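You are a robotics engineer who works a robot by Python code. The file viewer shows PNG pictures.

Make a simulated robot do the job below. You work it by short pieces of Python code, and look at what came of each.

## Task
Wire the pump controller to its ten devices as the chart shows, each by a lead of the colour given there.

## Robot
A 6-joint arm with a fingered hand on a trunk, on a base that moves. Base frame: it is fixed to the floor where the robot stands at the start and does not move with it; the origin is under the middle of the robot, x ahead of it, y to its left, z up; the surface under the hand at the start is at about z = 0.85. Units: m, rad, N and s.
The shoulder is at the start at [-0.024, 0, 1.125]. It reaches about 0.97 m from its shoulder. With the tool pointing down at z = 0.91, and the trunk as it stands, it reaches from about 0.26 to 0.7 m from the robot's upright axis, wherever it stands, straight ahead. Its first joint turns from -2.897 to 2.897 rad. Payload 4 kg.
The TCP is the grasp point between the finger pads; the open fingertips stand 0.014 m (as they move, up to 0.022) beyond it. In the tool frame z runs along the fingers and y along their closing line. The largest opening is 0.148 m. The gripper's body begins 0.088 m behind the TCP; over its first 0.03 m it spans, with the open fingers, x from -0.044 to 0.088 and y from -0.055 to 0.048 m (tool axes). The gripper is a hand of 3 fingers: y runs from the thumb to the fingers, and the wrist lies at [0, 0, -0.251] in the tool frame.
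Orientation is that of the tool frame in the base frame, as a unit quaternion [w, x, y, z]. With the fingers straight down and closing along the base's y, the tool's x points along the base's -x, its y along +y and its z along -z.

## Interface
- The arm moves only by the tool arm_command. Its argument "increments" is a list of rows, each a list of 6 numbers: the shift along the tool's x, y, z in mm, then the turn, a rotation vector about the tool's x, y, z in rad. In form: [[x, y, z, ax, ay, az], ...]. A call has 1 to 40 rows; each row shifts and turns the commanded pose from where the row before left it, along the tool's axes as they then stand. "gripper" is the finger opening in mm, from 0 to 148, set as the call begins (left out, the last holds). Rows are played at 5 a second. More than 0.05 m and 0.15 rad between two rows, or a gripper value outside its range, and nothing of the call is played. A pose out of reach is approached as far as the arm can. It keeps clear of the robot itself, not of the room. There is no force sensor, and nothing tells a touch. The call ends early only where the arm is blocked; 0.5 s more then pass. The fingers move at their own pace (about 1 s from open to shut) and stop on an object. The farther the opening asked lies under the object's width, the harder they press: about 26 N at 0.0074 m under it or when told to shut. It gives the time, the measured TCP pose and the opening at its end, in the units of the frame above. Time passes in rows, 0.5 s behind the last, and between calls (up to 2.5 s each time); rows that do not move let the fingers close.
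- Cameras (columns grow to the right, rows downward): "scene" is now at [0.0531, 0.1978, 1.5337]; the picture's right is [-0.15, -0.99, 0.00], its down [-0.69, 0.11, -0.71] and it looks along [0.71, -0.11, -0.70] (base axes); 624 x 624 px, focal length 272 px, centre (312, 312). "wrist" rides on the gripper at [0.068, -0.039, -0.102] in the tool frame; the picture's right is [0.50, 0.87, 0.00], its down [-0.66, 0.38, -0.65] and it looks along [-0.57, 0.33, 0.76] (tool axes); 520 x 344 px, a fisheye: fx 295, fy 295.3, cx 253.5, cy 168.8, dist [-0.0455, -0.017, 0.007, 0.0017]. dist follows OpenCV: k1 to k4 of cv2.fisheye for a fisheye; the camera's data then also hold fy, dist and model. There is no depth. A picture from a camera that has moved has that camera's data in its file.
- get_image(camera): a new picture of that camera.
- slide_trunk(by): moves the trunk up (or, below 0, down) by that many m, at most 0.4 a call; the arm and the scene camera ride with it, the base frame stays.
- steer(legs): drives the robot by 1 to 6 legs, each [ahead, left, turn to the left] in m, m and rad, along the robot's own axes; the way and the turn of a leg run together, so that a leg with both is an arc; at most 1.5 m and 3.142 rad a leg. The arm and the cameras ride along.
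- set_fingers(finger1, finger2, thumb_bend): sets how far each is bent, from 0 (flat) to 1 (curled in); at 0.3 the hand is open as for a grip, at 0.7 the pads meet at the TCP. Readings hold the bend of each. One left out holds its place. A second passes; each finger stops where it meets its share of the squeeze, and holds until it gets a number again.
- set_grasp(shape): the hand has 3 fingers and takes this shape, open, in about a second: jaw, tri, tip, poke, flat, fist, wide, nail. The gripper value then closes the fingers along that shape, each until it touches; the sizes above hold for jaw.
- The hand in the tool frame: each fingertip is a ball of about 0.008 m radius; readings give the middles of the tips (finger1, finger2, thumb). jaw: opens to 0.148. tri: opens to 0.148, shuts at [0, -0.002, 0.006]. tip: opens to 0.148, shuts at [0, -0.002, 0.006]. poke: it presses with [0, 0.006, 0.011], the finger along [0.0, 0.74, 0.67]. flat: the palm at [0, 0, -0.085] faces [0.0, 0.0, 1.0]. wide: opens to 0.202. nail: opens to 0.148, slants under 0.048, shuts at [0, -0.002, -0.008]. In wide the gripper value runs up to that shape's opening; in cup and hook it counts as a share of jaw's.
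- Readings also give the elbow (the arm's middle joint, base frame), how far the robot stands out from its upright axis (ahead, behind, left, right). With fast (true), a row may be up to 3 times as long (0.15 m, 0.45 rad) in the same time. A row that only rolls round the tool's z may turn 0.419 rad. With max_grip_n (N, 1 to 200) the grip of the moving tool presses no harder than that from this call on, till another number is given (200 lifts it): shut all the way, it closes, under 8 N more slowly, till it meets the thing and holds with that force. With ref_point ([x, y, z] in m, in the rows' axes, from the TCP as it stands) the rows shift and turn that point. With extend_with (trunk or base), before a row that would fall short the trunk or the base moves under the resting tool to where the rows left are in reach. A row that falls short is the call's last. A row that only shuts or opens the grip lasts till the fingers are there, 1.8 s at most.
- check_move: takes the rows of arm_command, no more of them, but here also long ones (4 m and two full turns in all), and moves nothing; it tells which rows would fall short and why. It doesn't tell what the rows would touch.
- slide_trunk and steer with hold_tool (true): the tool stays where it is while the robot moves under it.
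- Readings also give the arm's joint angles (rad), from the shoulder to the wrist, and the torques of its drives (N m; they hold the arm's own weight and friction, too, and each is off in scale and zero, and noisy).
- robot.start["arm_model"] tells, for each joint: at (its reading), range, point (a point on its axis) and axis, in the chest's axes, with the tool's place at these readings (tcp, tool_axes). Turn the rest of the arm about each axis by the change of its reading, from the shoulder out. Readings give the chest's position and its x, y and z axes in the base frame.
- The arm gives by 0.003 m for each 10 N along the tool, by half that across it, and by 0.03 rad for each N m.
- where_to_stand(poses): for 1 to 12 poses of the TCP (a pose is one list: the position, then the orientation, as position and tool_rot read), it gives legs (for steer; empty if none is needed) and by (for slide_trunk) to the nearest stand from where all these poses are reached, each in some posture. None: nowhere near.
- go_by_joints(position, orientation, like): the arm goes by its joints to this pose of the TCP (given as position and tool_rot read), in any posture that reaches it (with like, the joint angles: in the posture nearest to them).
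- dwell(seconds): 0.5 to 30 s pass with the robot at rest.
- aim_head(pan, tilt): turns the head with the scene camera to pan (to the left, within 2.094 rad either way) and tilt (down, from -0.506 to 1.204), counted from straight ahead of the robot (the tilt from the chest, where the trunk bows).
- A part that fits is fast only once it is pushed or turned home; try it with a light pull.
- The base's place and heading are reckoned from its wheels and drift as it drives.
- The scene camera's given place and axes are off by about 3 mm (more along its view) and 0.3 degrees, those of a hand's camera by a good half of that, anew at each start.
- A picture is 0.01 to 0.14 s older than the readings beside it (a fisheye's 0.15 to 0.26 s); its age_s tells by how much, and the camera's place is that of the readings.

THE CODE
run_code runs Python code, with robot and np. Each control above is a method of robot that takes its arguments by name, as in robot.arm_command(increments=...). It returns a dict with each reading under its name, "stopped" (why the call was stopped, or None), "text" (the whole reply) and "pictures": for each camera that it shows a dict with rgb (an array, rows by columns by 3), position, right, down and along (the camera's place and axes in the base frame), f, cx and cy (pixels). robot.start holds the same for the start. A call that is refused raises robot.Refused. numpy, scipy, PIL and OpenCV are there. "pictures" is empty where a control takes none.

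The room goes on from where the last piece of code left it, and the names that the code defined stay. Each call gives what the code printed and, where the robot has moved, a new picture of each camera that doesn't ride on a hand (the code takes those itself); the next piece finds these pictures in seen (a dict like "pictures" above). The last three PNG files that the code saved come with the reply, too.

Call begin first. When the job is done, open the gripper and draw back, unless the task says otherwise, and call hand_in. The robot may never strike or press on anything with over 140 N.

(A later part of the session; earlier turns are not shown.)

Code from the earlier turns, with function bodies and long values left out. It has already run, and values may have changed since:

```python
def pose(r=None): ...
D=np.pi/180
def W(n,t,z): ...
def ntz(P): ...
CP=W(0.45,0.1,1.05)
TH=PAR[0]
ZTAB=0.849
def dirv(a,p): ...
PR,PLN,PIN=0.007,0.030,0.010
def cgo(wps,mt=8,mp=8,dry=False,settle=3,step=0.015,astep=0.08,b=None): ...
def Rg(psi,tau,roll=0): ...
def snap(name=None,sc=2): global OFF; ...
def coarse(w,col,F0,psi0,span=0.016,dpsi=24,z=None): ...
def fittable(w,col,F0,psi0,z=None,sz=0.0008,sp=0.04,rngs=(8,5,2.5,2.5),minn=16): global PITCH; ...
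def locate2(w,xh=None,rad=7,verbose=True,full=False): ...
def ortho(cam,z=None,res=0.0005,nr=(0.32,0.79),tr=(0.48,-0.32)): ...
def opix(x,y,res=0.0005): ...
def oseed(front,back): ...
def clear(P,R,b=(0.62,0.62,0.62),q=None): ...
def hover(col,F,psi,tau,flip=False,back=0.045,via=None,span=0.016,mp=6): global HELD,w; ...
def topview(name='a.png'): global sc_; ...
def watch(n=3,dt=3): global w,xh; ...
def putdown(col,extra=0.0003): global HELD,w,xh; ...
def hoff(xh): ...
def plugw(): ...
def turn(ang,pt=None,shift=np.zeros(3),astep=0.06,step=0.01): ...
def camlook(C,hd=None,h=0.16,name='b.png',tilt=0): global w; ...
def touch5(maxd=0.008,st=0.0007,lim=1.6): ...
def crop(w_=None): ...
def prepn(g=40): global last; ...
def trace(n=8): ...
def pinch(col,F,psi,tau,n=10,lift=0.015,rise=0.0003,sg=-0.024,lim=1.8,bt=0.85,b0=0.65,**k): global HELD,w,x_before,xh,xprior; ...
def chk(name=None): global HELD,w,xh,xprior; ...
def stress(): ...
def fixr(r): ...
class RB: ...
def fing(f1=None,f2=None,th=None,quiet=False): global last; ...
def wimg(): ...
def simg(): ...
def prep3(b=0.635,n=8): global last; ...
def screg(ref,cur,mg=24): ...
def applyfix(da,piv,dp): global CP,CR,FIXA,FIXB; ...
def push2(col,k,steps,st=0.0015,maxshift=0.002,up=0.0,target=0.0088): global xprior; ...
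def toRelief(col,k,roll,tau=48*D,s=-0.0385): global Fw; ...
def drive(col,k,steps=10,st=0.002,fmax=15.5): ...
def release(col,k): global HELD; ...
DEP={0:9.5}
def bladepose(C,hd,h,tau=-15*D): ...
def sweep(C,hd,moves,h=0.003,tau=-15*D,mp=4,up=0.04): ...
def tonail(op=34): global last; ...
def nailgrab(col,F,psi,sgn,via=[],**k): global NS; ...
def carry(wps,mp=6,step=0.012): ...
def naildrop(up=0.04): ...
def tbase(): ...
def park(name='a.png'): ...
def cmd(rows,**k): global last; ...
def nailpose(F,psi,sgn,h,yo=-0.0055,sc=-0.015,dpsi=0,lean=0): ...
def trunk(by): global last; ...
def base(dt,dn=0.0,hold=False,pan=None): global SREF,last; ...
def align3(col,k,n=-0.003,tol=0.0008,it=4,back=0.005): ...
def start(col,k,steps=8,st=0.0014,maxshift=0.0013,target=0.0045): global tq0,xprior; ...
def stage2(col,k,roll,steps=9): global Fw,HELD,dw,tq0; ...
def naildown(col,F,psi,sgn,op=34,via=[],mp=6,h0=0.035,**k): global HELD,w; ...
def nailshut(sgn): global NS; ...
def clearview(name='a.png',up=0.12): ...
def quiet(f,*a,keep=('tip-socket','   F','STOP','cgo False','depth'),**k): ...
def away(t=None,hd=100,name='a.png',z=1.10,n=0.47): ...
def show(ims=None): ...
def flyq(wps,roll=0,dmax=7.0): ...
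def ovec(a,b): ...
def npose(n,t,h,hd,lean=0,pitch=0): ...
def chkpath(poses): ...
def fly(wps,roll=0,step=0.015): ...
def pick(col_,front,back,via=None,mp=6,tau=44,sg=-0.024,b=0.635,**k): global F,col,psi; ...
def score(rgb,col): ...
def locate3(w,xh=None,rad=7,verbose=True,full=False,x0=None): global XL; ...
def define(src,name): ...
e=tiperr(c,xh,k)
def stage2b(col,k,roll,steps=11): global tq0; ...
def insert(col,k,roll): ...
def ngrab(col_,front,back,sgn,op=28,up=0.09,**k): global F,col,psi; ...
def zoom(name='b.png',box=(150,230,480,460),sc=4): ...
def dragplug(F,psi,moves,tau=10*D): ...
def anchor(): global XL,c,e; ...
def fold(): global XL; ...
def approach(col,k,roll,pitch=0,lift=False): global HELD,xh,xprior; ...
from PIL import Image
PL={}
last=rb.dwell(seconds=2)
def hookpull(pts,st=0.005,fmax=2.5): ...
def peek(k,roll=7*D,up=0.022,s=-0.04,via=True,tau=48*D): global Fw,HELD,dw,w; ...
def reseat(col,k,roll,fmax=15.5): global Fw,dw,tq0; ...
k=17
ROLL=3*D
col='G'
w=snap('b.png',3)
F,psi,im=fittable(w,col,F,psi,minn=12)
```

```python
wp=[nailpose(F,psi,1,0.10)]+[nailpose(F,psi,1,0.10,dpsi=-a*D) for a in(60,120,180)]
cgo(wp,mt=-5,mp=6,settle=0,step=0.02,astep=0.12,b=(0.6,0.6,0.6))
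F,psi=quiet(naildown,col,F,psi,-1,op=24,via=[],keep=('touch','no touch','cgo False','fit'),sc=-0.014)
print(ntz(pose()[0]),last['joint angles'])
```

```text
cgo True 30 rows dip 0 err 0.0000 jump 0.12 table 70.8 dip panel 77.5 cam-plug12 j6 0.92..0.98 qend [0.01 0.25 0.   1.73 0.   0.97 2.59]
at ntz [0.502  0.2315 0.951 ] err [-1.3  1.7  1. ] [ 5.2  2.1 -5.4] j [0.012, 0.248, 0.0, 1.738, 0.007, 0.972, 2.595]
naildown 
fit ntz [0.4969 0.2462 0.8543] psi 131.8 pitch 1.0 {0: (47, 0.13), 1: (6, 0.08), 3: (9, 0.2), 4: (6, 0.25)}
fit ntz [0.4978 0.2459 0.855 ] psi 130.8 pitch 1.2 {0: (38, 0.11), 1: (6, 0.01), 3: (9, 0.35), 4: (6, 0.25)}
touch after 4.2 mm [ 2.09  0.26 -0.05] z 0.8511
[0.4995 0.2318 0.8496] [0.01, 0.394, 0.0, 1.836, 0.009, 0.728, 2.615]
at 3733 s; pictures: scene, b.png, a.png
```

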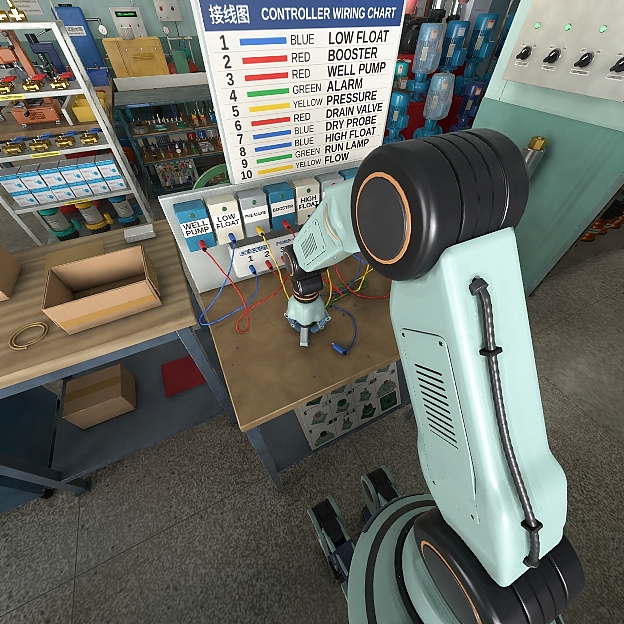

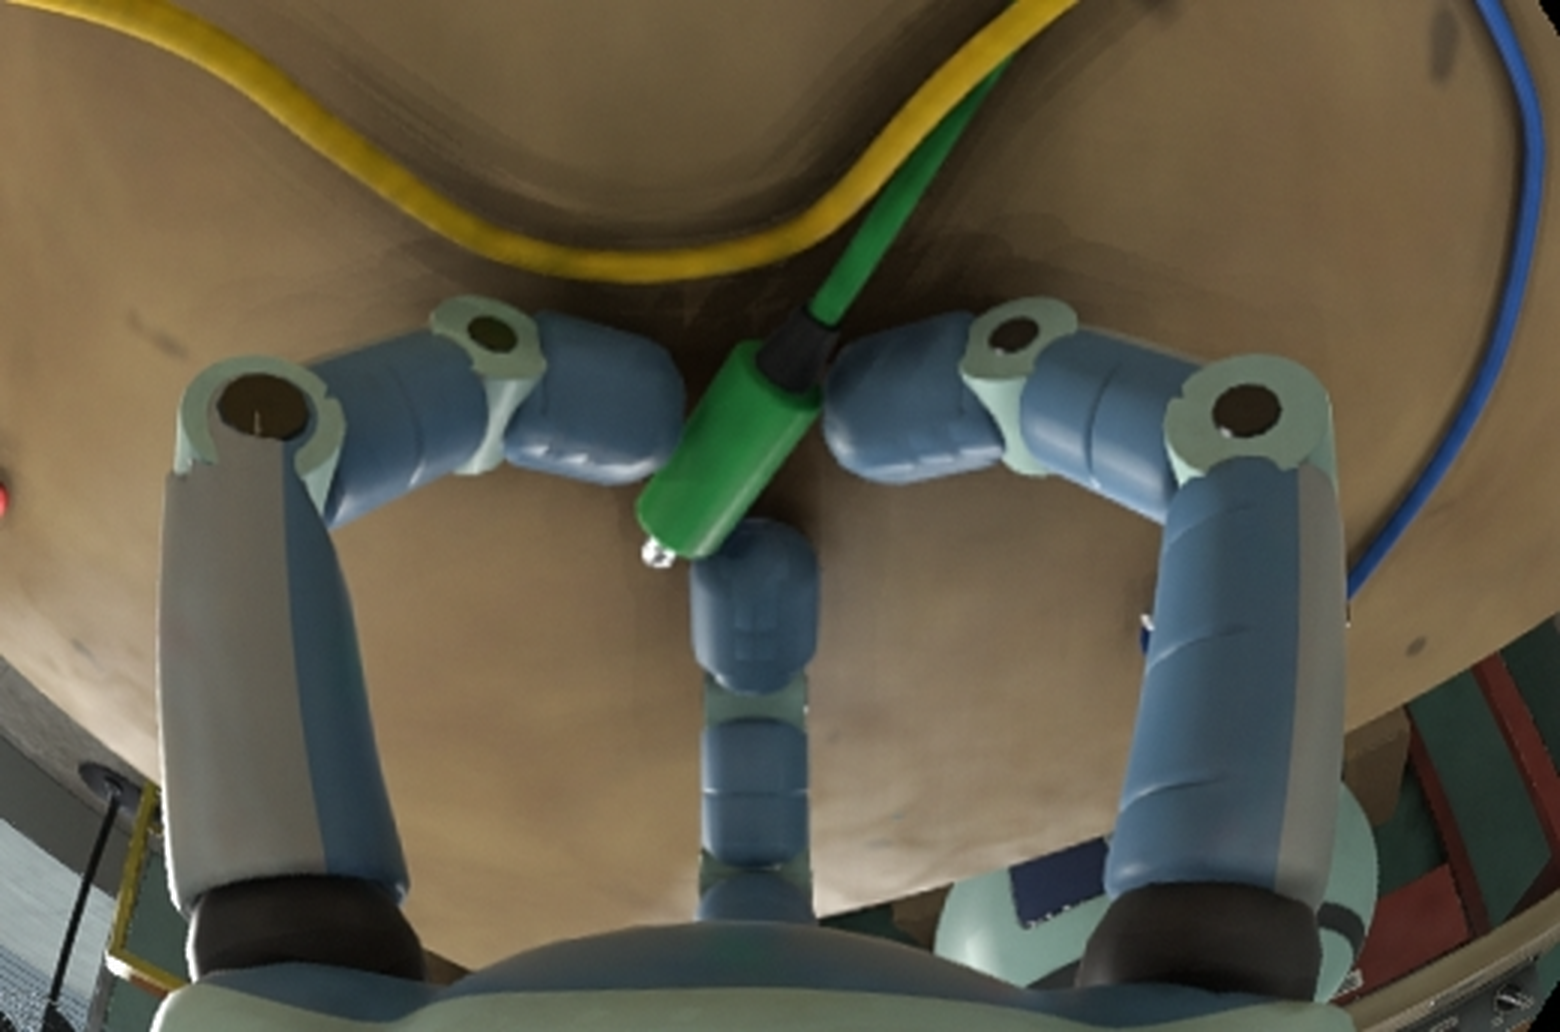

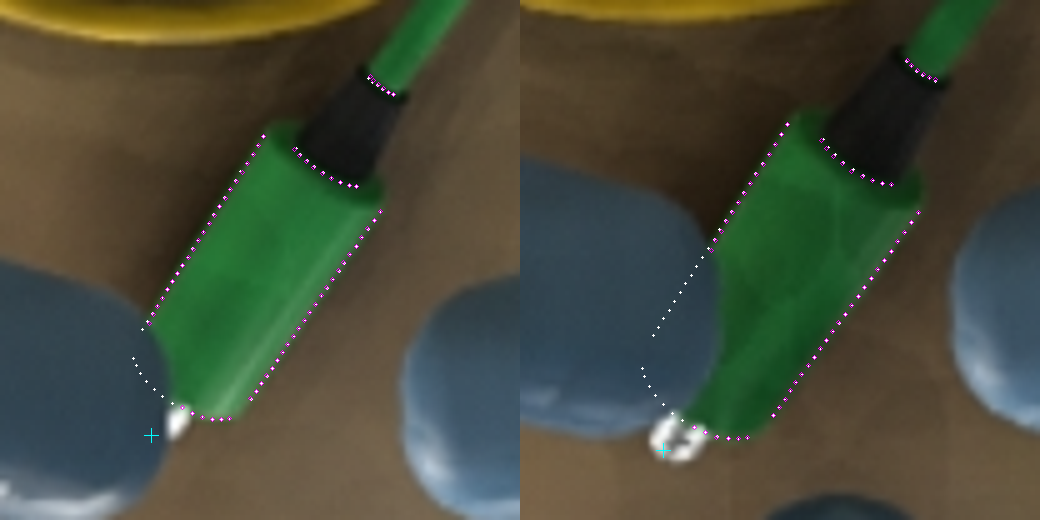

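```python
nailshut(-1)
p=ntz(CP);print(p)
ok=hookpull([(.445,.315,p[2])],st=0.01,fmax=3.0)
w=snap('b.png',3);topview('a.png');print(last['finger_gap'])
```

```text
3737.3 [0.73, 0.72, 0.58] [[10.0, 7.2, -10.0], [-12.2, 6.7, -9.9], [1.0, -16.9, -8.8]] [-0.73, -17.41, 0.14, -6.14, 0.13, 0.01, 0.0]
gap 0.0167
[0.5005 0.2307 0.8666]
[[0.0, 0.0, 0.2], [0.0, 0.3, 0.2], [-0.0, 0.2, -0.9], [0.0, 0.3, -0.9], [0.1, 0.4, -0.7], [-0.1, 0.2, -0.5], [0.2, 0.2, -2.0], [0.2, 0.2, -1.8], [0.1, 0.5, -2.0], [0.2, 0.4, -2.6], [0.2, 0.4, -2.9]]
0.0171
at 3748 s; pictures: scene, b.png, a.png
```

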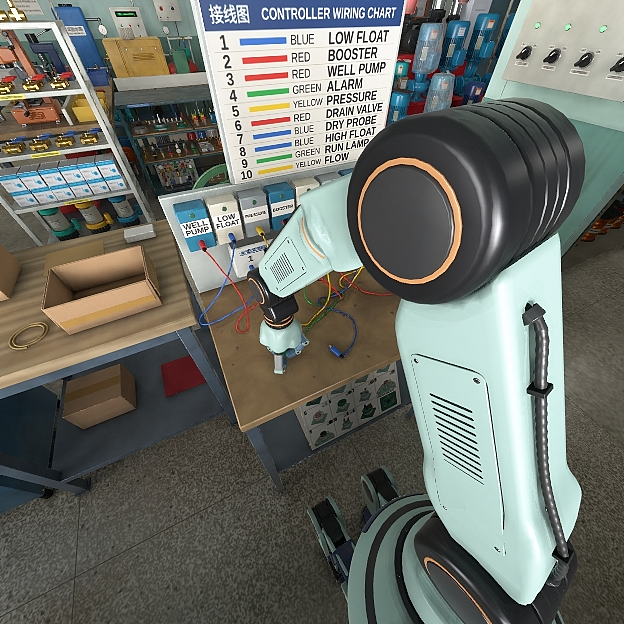

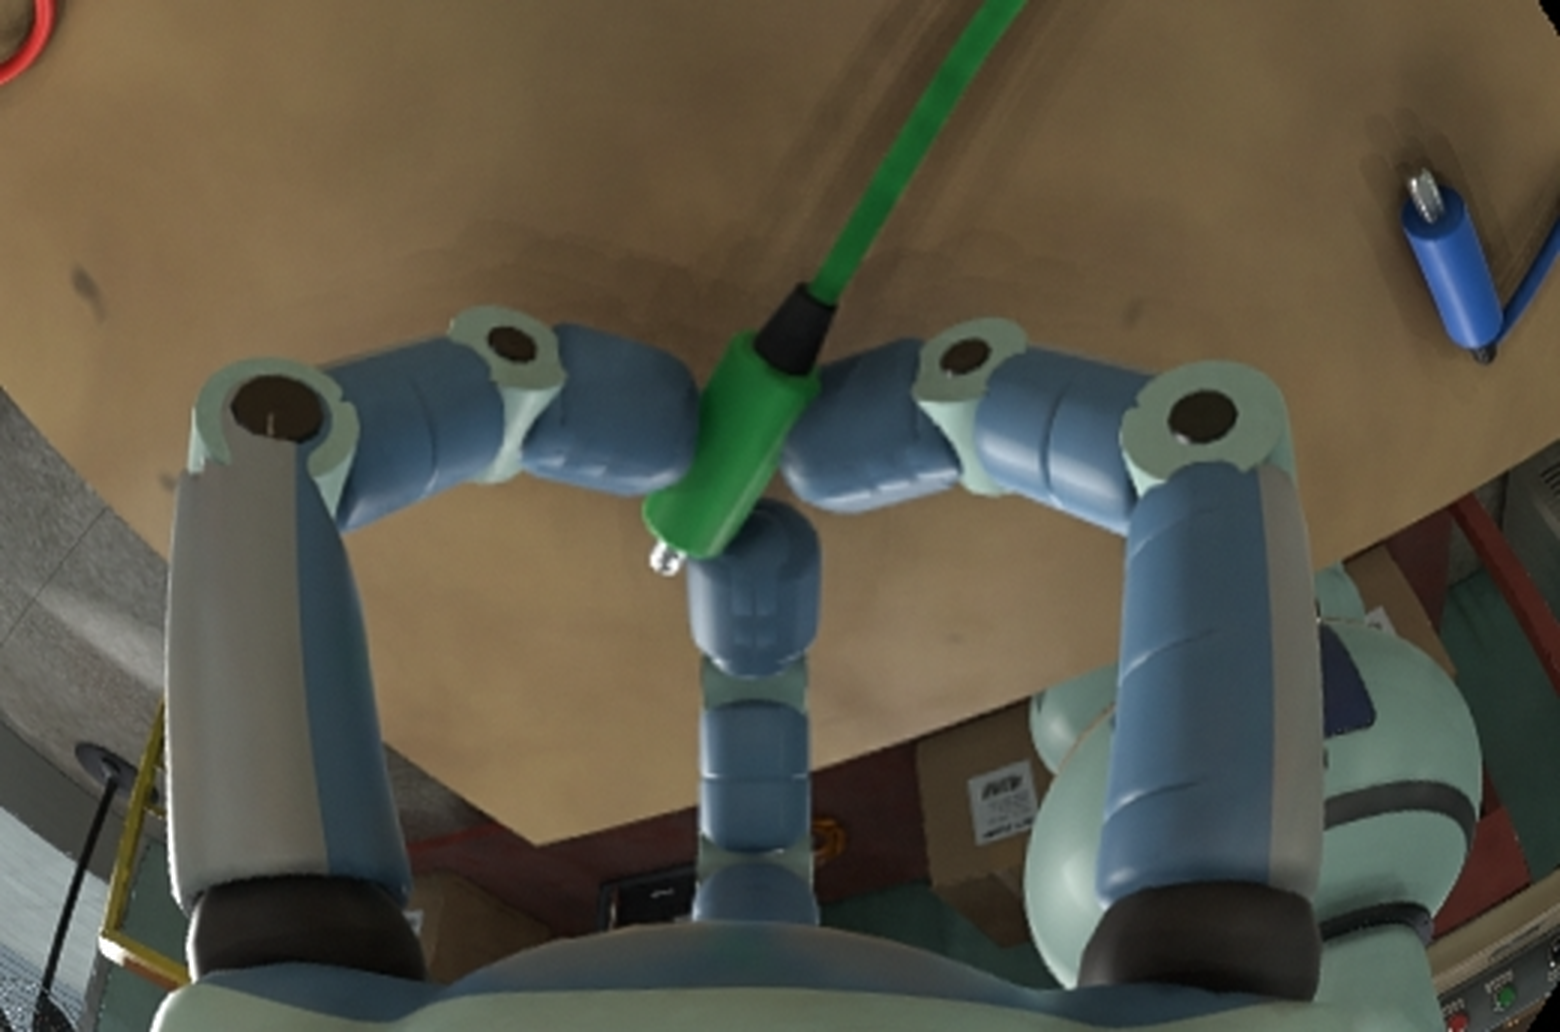

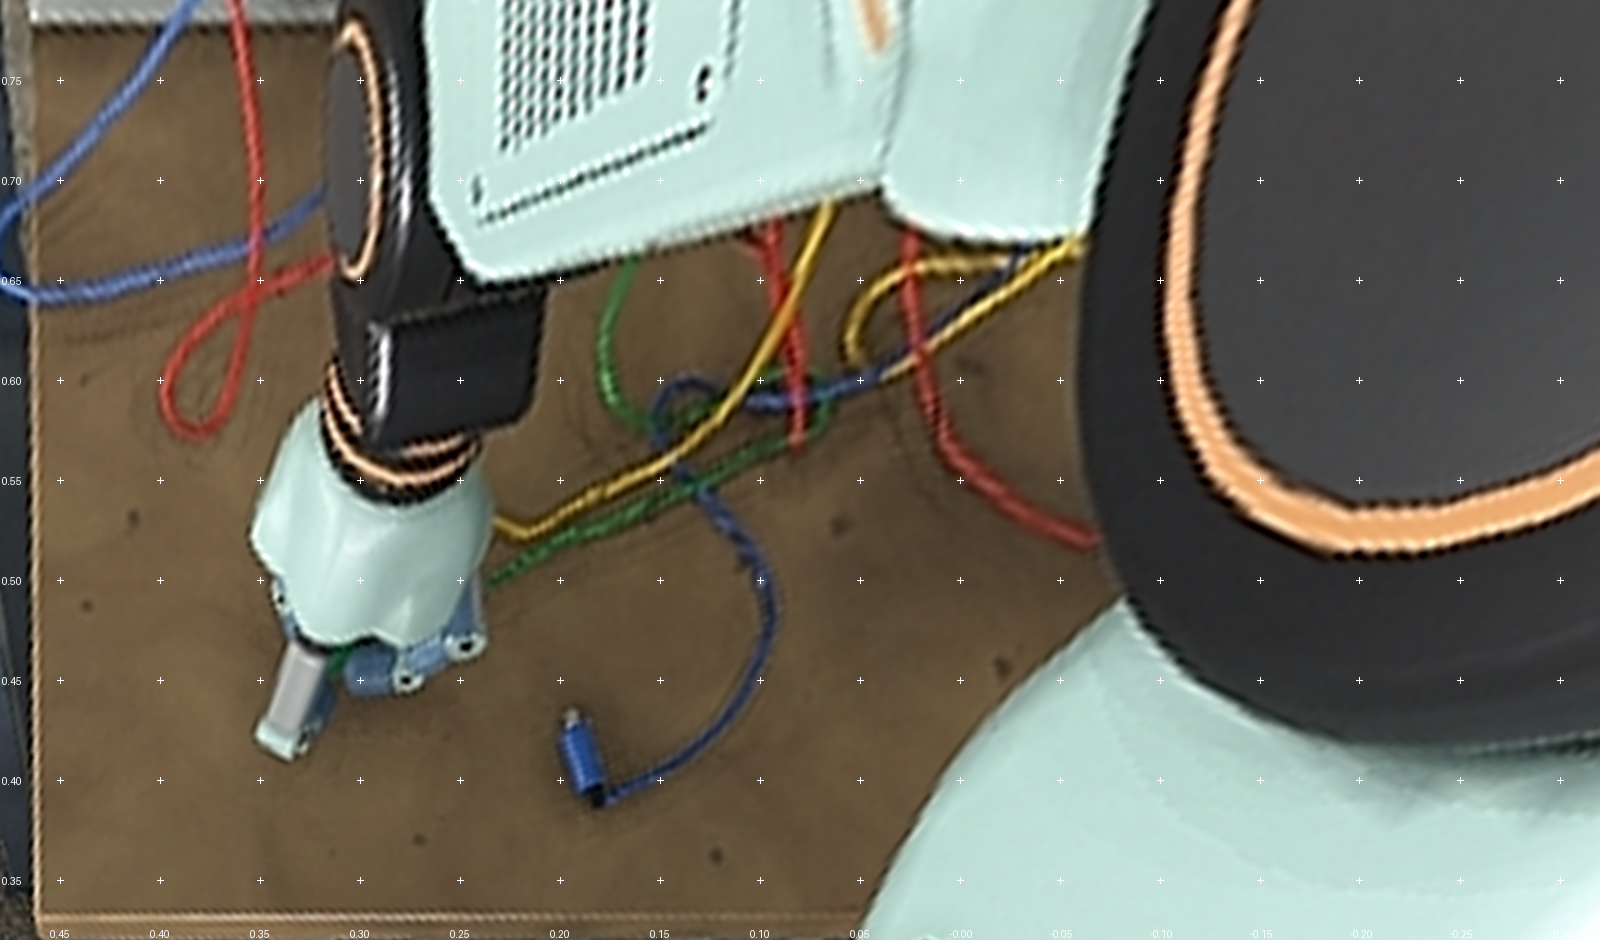

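```python
ok=hookpull([(.42,.37,p[2])],st=0.01,fmax=2.0)
w=snap('b.png',3);topview('a.png');print(last['finger_gap'],last['joint angles'])
```

```text
[[-0.2, -0.0, 0.1], [-0.0, 0.1, 0.3], [-0.5, -0.2, 0.2], [-0.1, 0.1, -1.0], [-0.4, 0.4, 0.6], [-0.1, 0.1, -1.1], [-0.3, 0.4, -0.4]]
0.0172 [-0.332, 0.257, 0.0, 2.042, -0.089, 0.67, 3.028]
at 3756 s; pictures: scene, b.png, a.png
```

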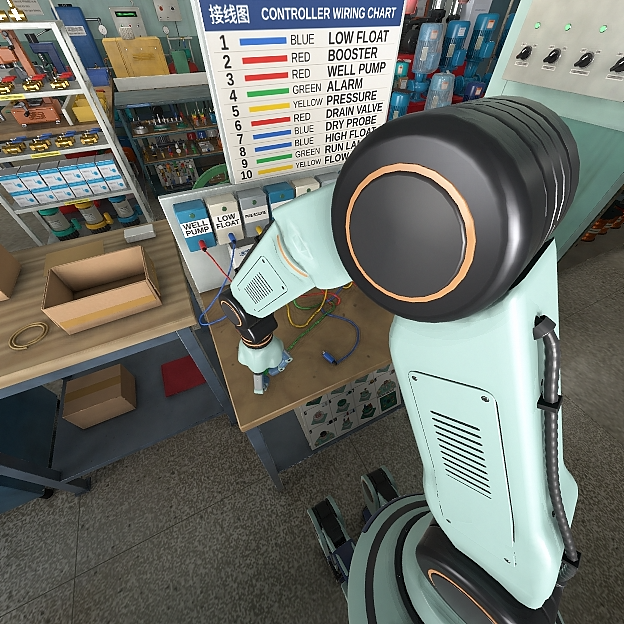

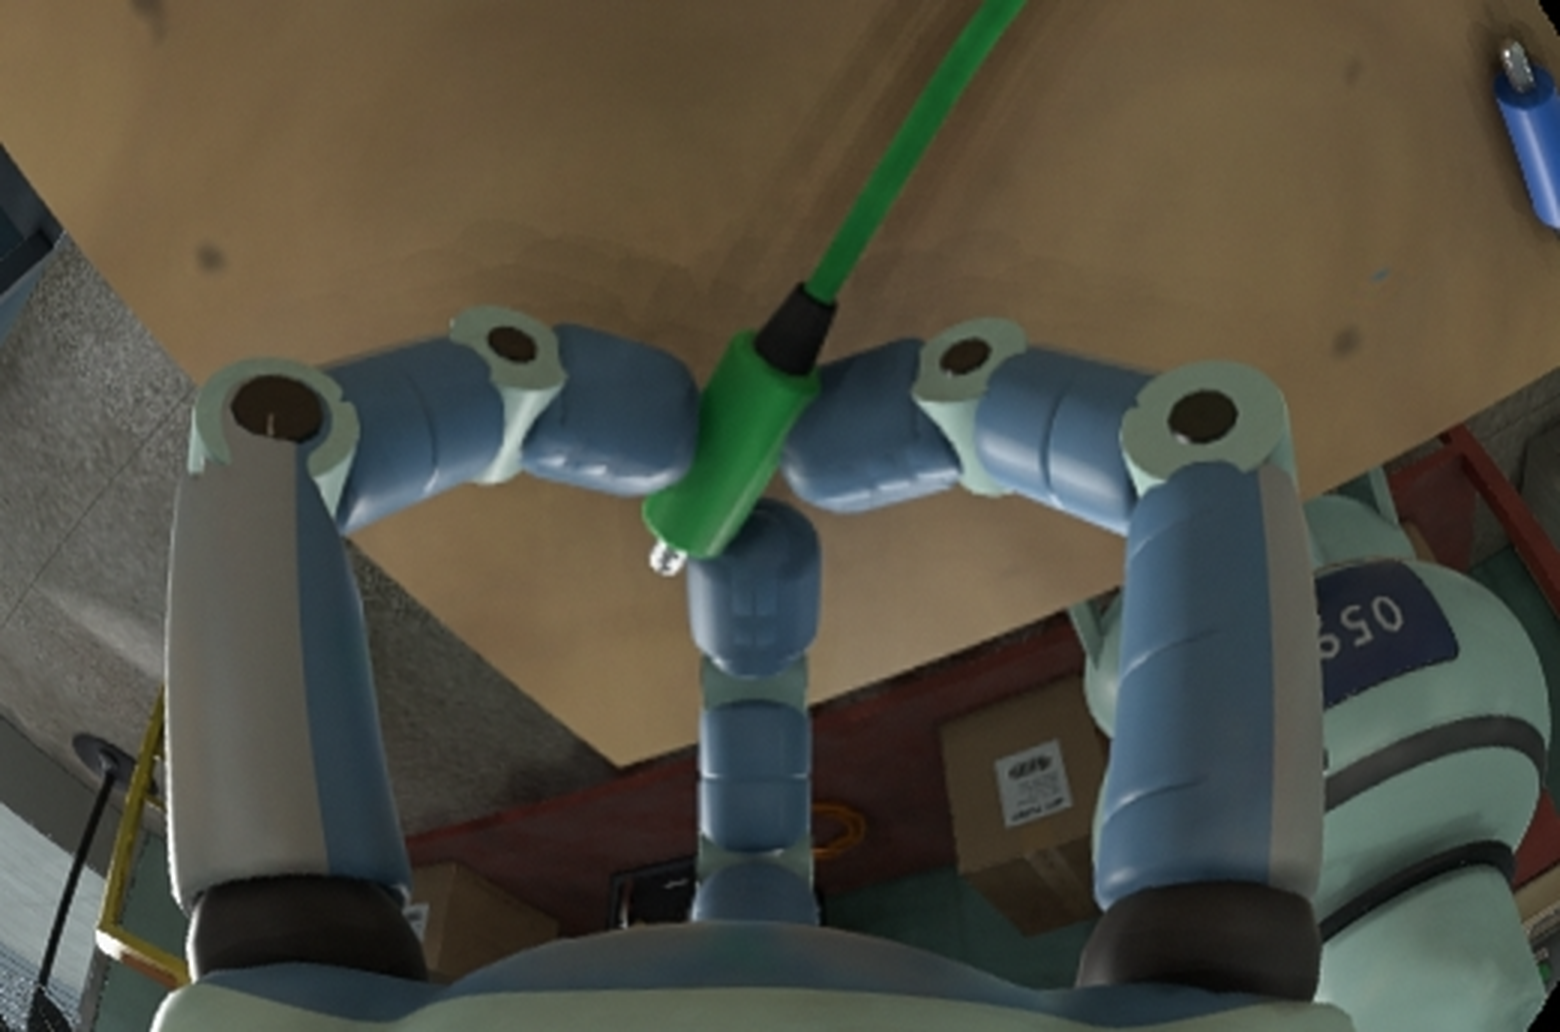

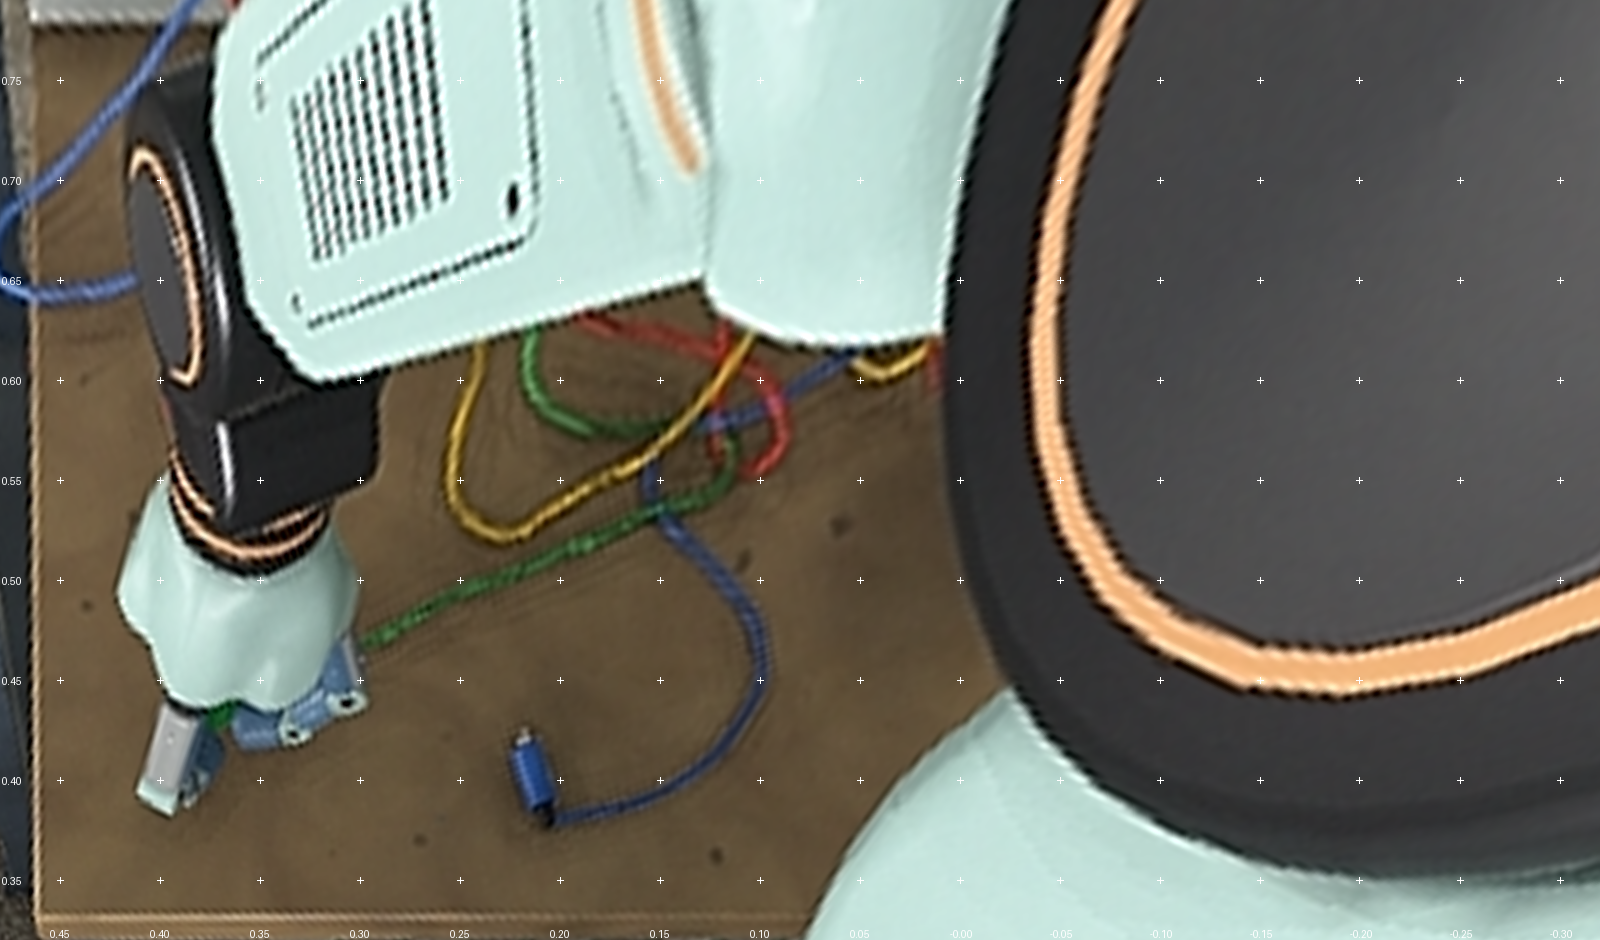

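```python
naildrop(0.07)
PL['G1b']=(W(.42,.372,ZTAB+PR)+0.015*dirv(131*D,0),131*D)
cgo([(W(.45,.28,.98),Rg(90*D,0)),(W(.48,.18,.98),Rg(150*D,0))],step=0.025,astep=0.12,b=(0.6,0.6,0.6))
camlook(W(.565,.12,ZTAB),hd=TH+60*D,h=0.19,name='b.png');ortho(w).crop((400,150,1100,750)).resize((1400,1200),Image.LANCZOS).save('a.png')
```

```text
cgo True 17 rows dip 0 err 0.0000 jump 0.15 table 76.5 dip panel 141.5 cam-plug11 j6 0.84..1.02 qend [0.13 0.17 0.   1.77 0.03 1.02 0.59]
at ntz [0.477  0.1819 0.9801] err [-3.3  1.3  0.1] [0.  0.  1.3] j [0.124, 0.159, 0.0, 1.784, 0.028, 1.018, 0.592]
cgo True 12 rows dip 0 err 0.0000 jump 0.11 table 83.9 dip panel 48.6 cam-plug13 j6 1.02..1.05 qend [0.22 0.43 0.   1.49 0.05 1.05 1.86]
at ntz [0.5522 0.1228 0.9383] err [-3.6  0.4  1.9] [ 3.4 -4.5 -5.9] j [0.216, 0.412, 0.0, 1.508, 0.047, 1.037, 1.864]
at 3768 s; pictures: scene, b.png, a.png
```

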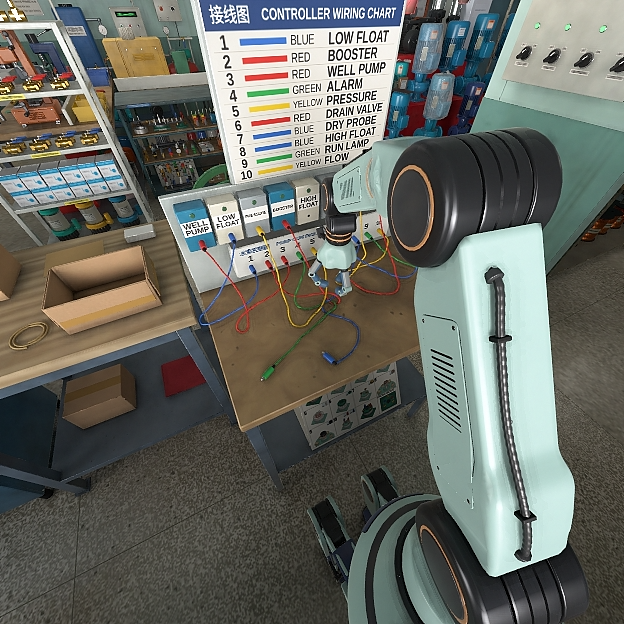

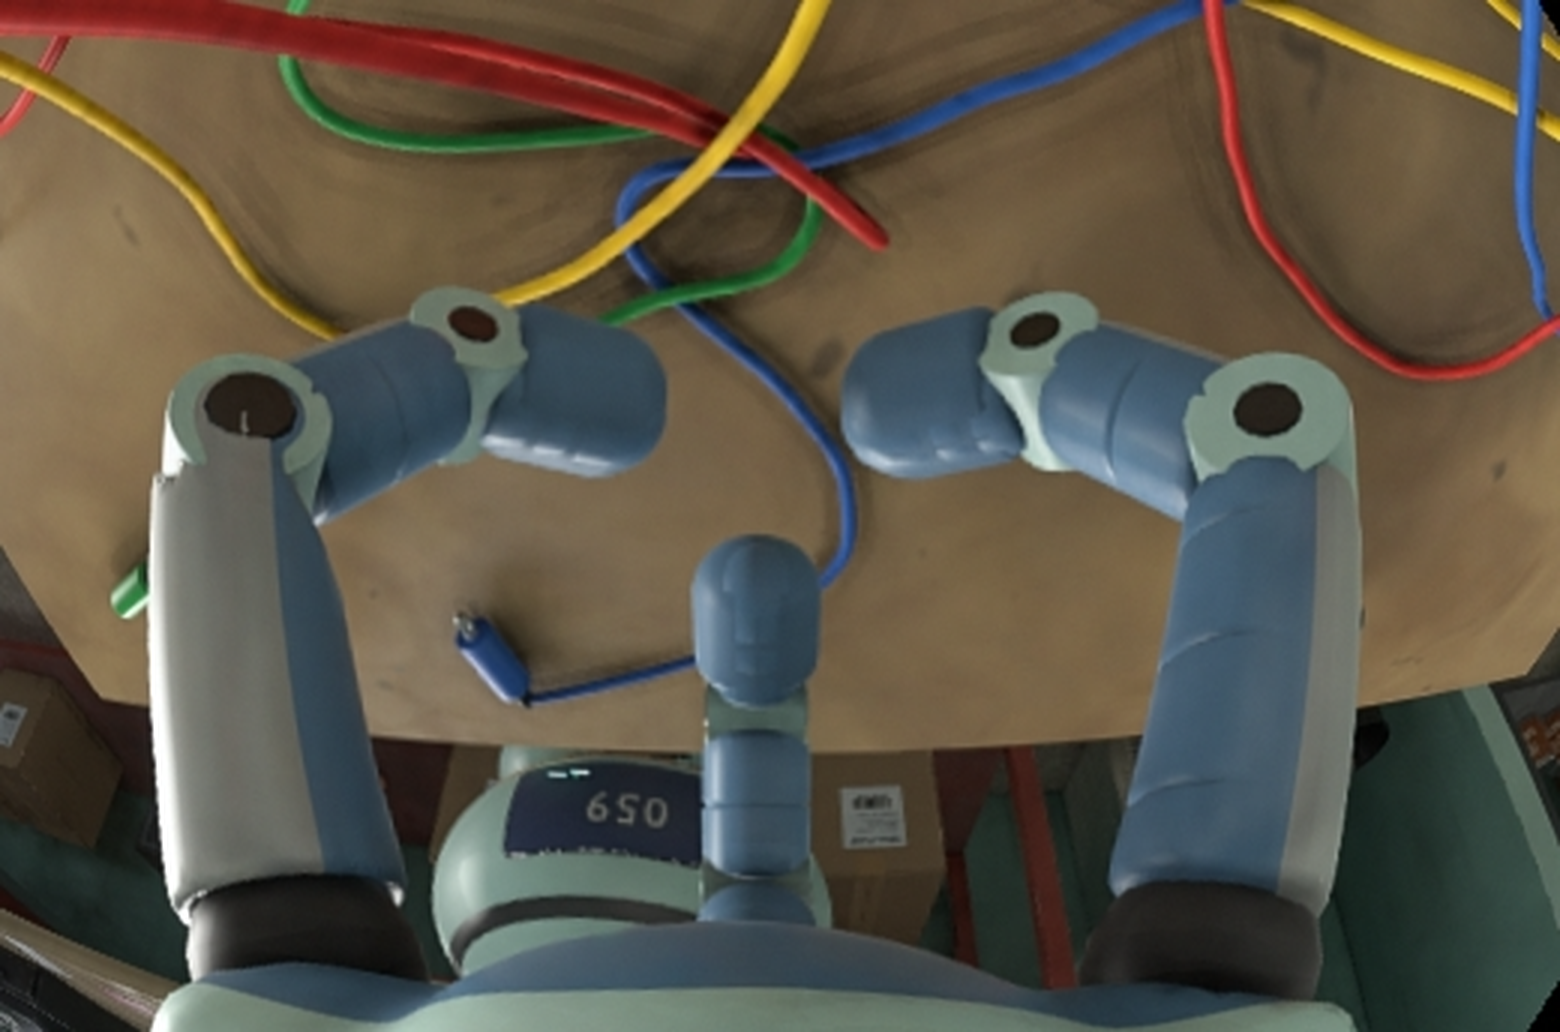

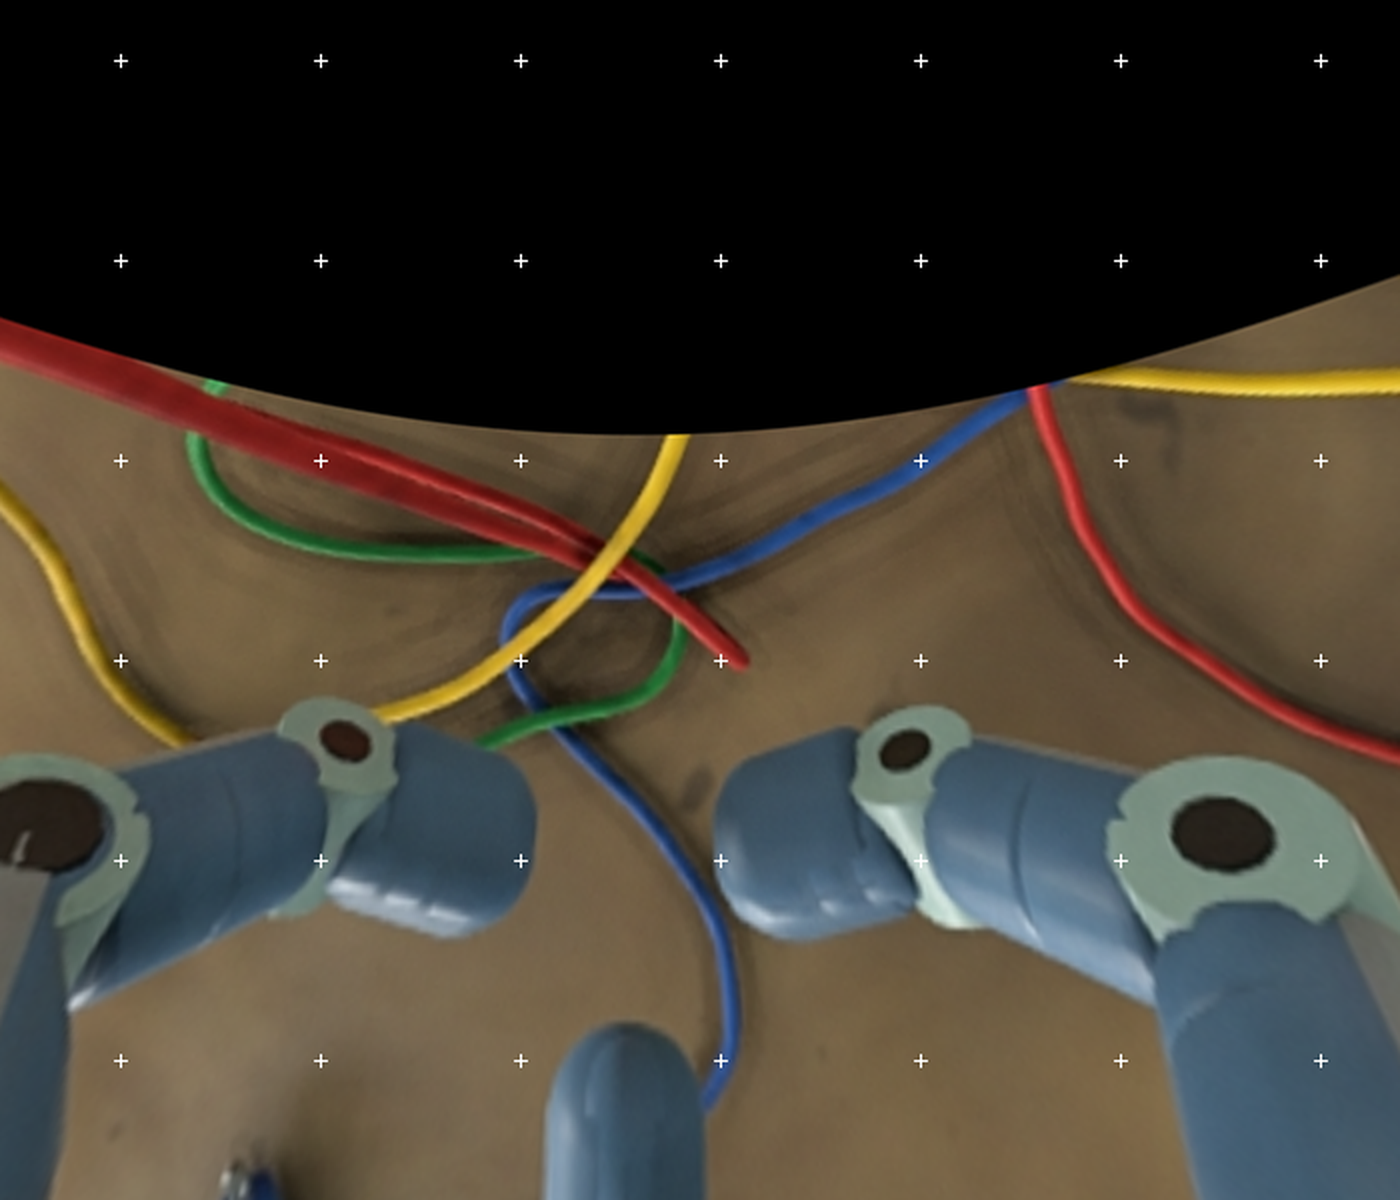

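```python
cgo([(W(.48,.13,.96),Rg(85*D,0)),(W(.44,.25,.97),Rg(150*D,0)),(W(.42,.35,.95),Rg(215*D,0))],step=0.025,astep=0.12,b=(0.6,0.6,0.6))
ngrab('G',PL['G1b'],None,+1)
w=snap('b.png',3)
wps=[(.42,.37,.03,131),(.42,.32,.13,115),(.43,.23,.21,90),(.46,.13,.26,60),(.52,.05,.27,30)]
print(cgo([npose(*p) for p in wps],mt=-8,mp=6,dry=True,b=(0.6,0.6,0.6)))
```

```text
cgo True 24 rows dip 0 err 0.0000 jump 0.09 table 89.8 dip panel 64.4 cam-plug13 j6 0.89..1.03 qend [-0.29  0.11  0.    1.97 -0.07  0.89 -0.08]
at ntz [0.4188 0.3525 0.9522] err [-1.6  2.2  2.2] [-1.8 -3.6  3.6] j [-0.302, 0.094, 0.0, 1.983, -0.073, 0.887, -0.068]
[0.4126 0.3851 0.856 ] 131.0
naildown 
fit ntz [0.422  0.3784 0.8546] psi 131.0 pitch -0.7 {0: (40, 0.1), 1: (6, 0.04), 2: (5, 0.85), 4: (5, 0.23)}
fit ntz [0.4224 0.3786 0.8546] psi 130.5 pitch -1.0 {0: (38, 0.07), 1: (6, 0.02), 2: (5, 1.07), 4: (4, 0.33)}
touch after 5.6 mm [ 1.62  1.06 -0.16] z 0.8503
   3785.7 [0.75, 0.74, 0.58] [[6.9, 7.8, -12.4], [-8.0, 7.5, -12.2], [-0.4, -16.9, -9.0]] [-1.48, -15.76, 0.51, -5.74, 0.12, 0.12, -0.02]
gap 0.0156
cgo True 34 rows dip 0 err 0.0000 jump 0.06 table 20.9 dip panel 134.4 cam j6 0.70..1.50 qend [0.4  0.3  0.   1.17 0.07 1.5  0.85]
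True
at 3786 s; pictures: scene, a.png, b.png
```

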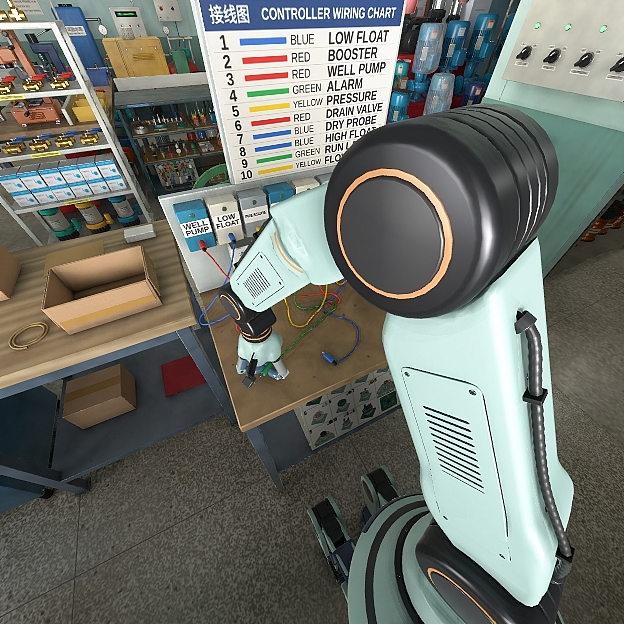

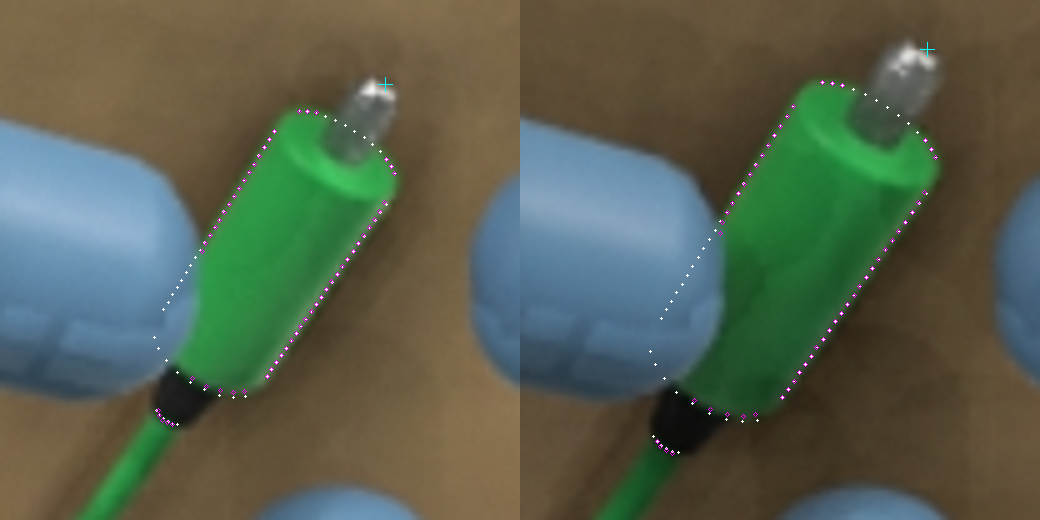

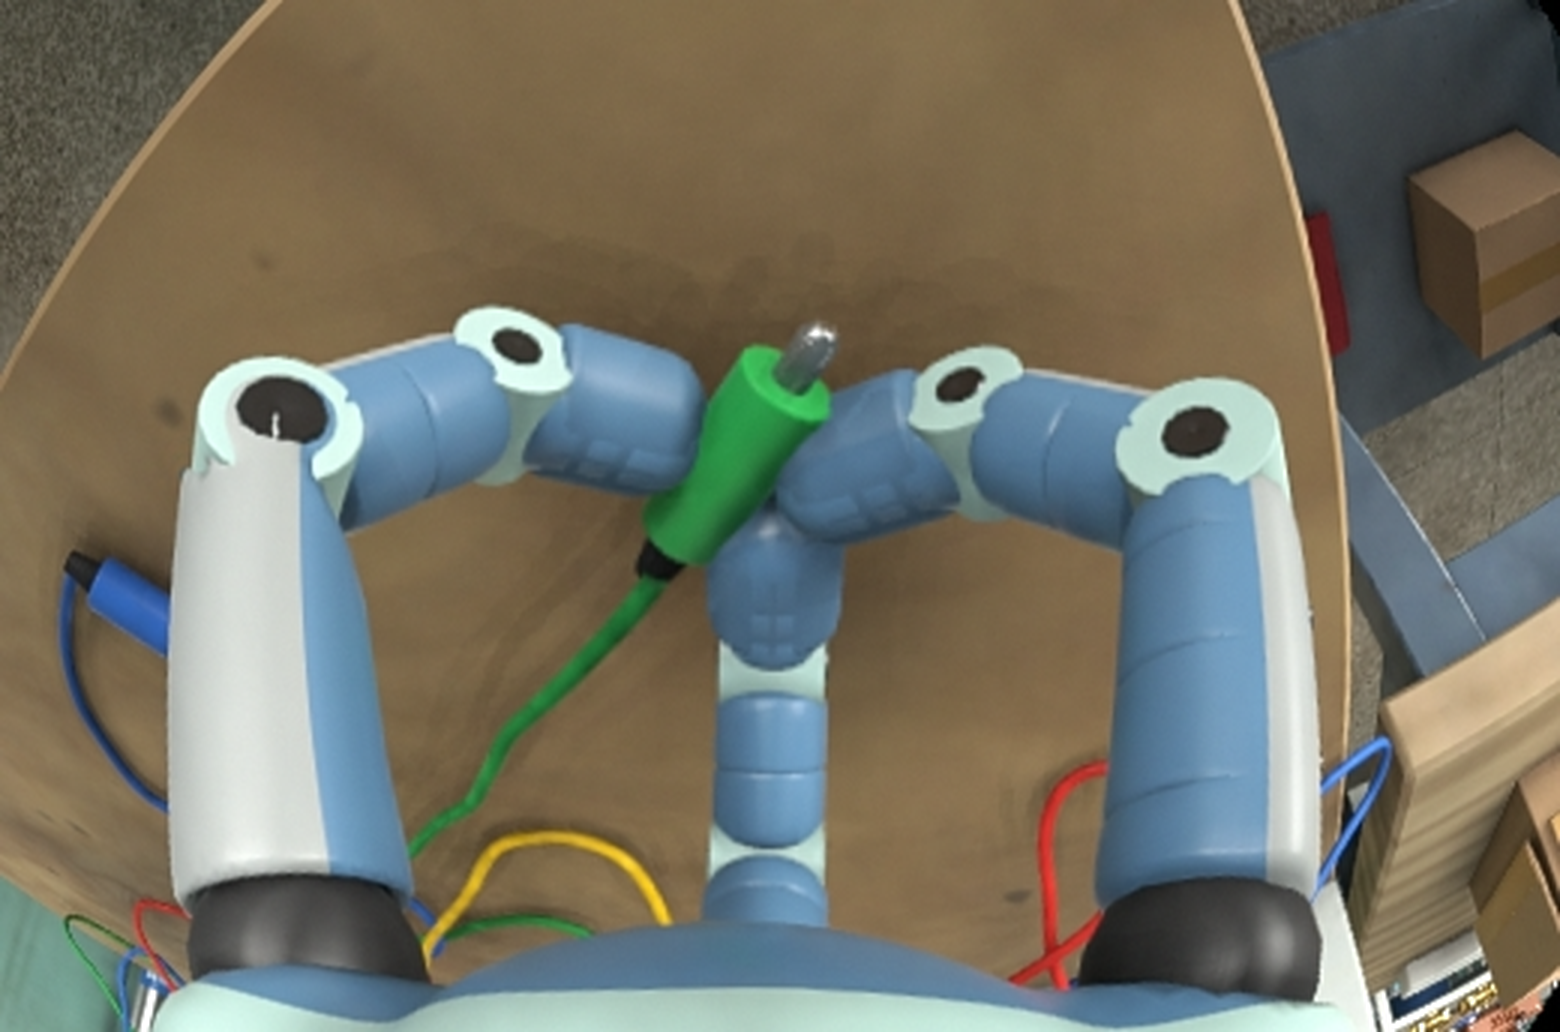

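```python
carry(wps)
w=snap('b.png',3);topview('a.png')
```

```text
cgo True 42 rows dip 0 err 0.0000 jump 0.05 table 20.9 dip panel 134.4 cam j6 0.70..1.50 qend [0.4  0.3  0.   1.17 0.07 1.5  0.85]
at ntz [0.5183 0.048  1.122 ] err [-3.3  1.2  1. ] [ 2.5 -1.4  2.5] j [0.398, 0.286, 0.0, 1.19, 0.072, 1.497, 0.85]
at 3795 s; pictures: scene, b.png, a.png
```

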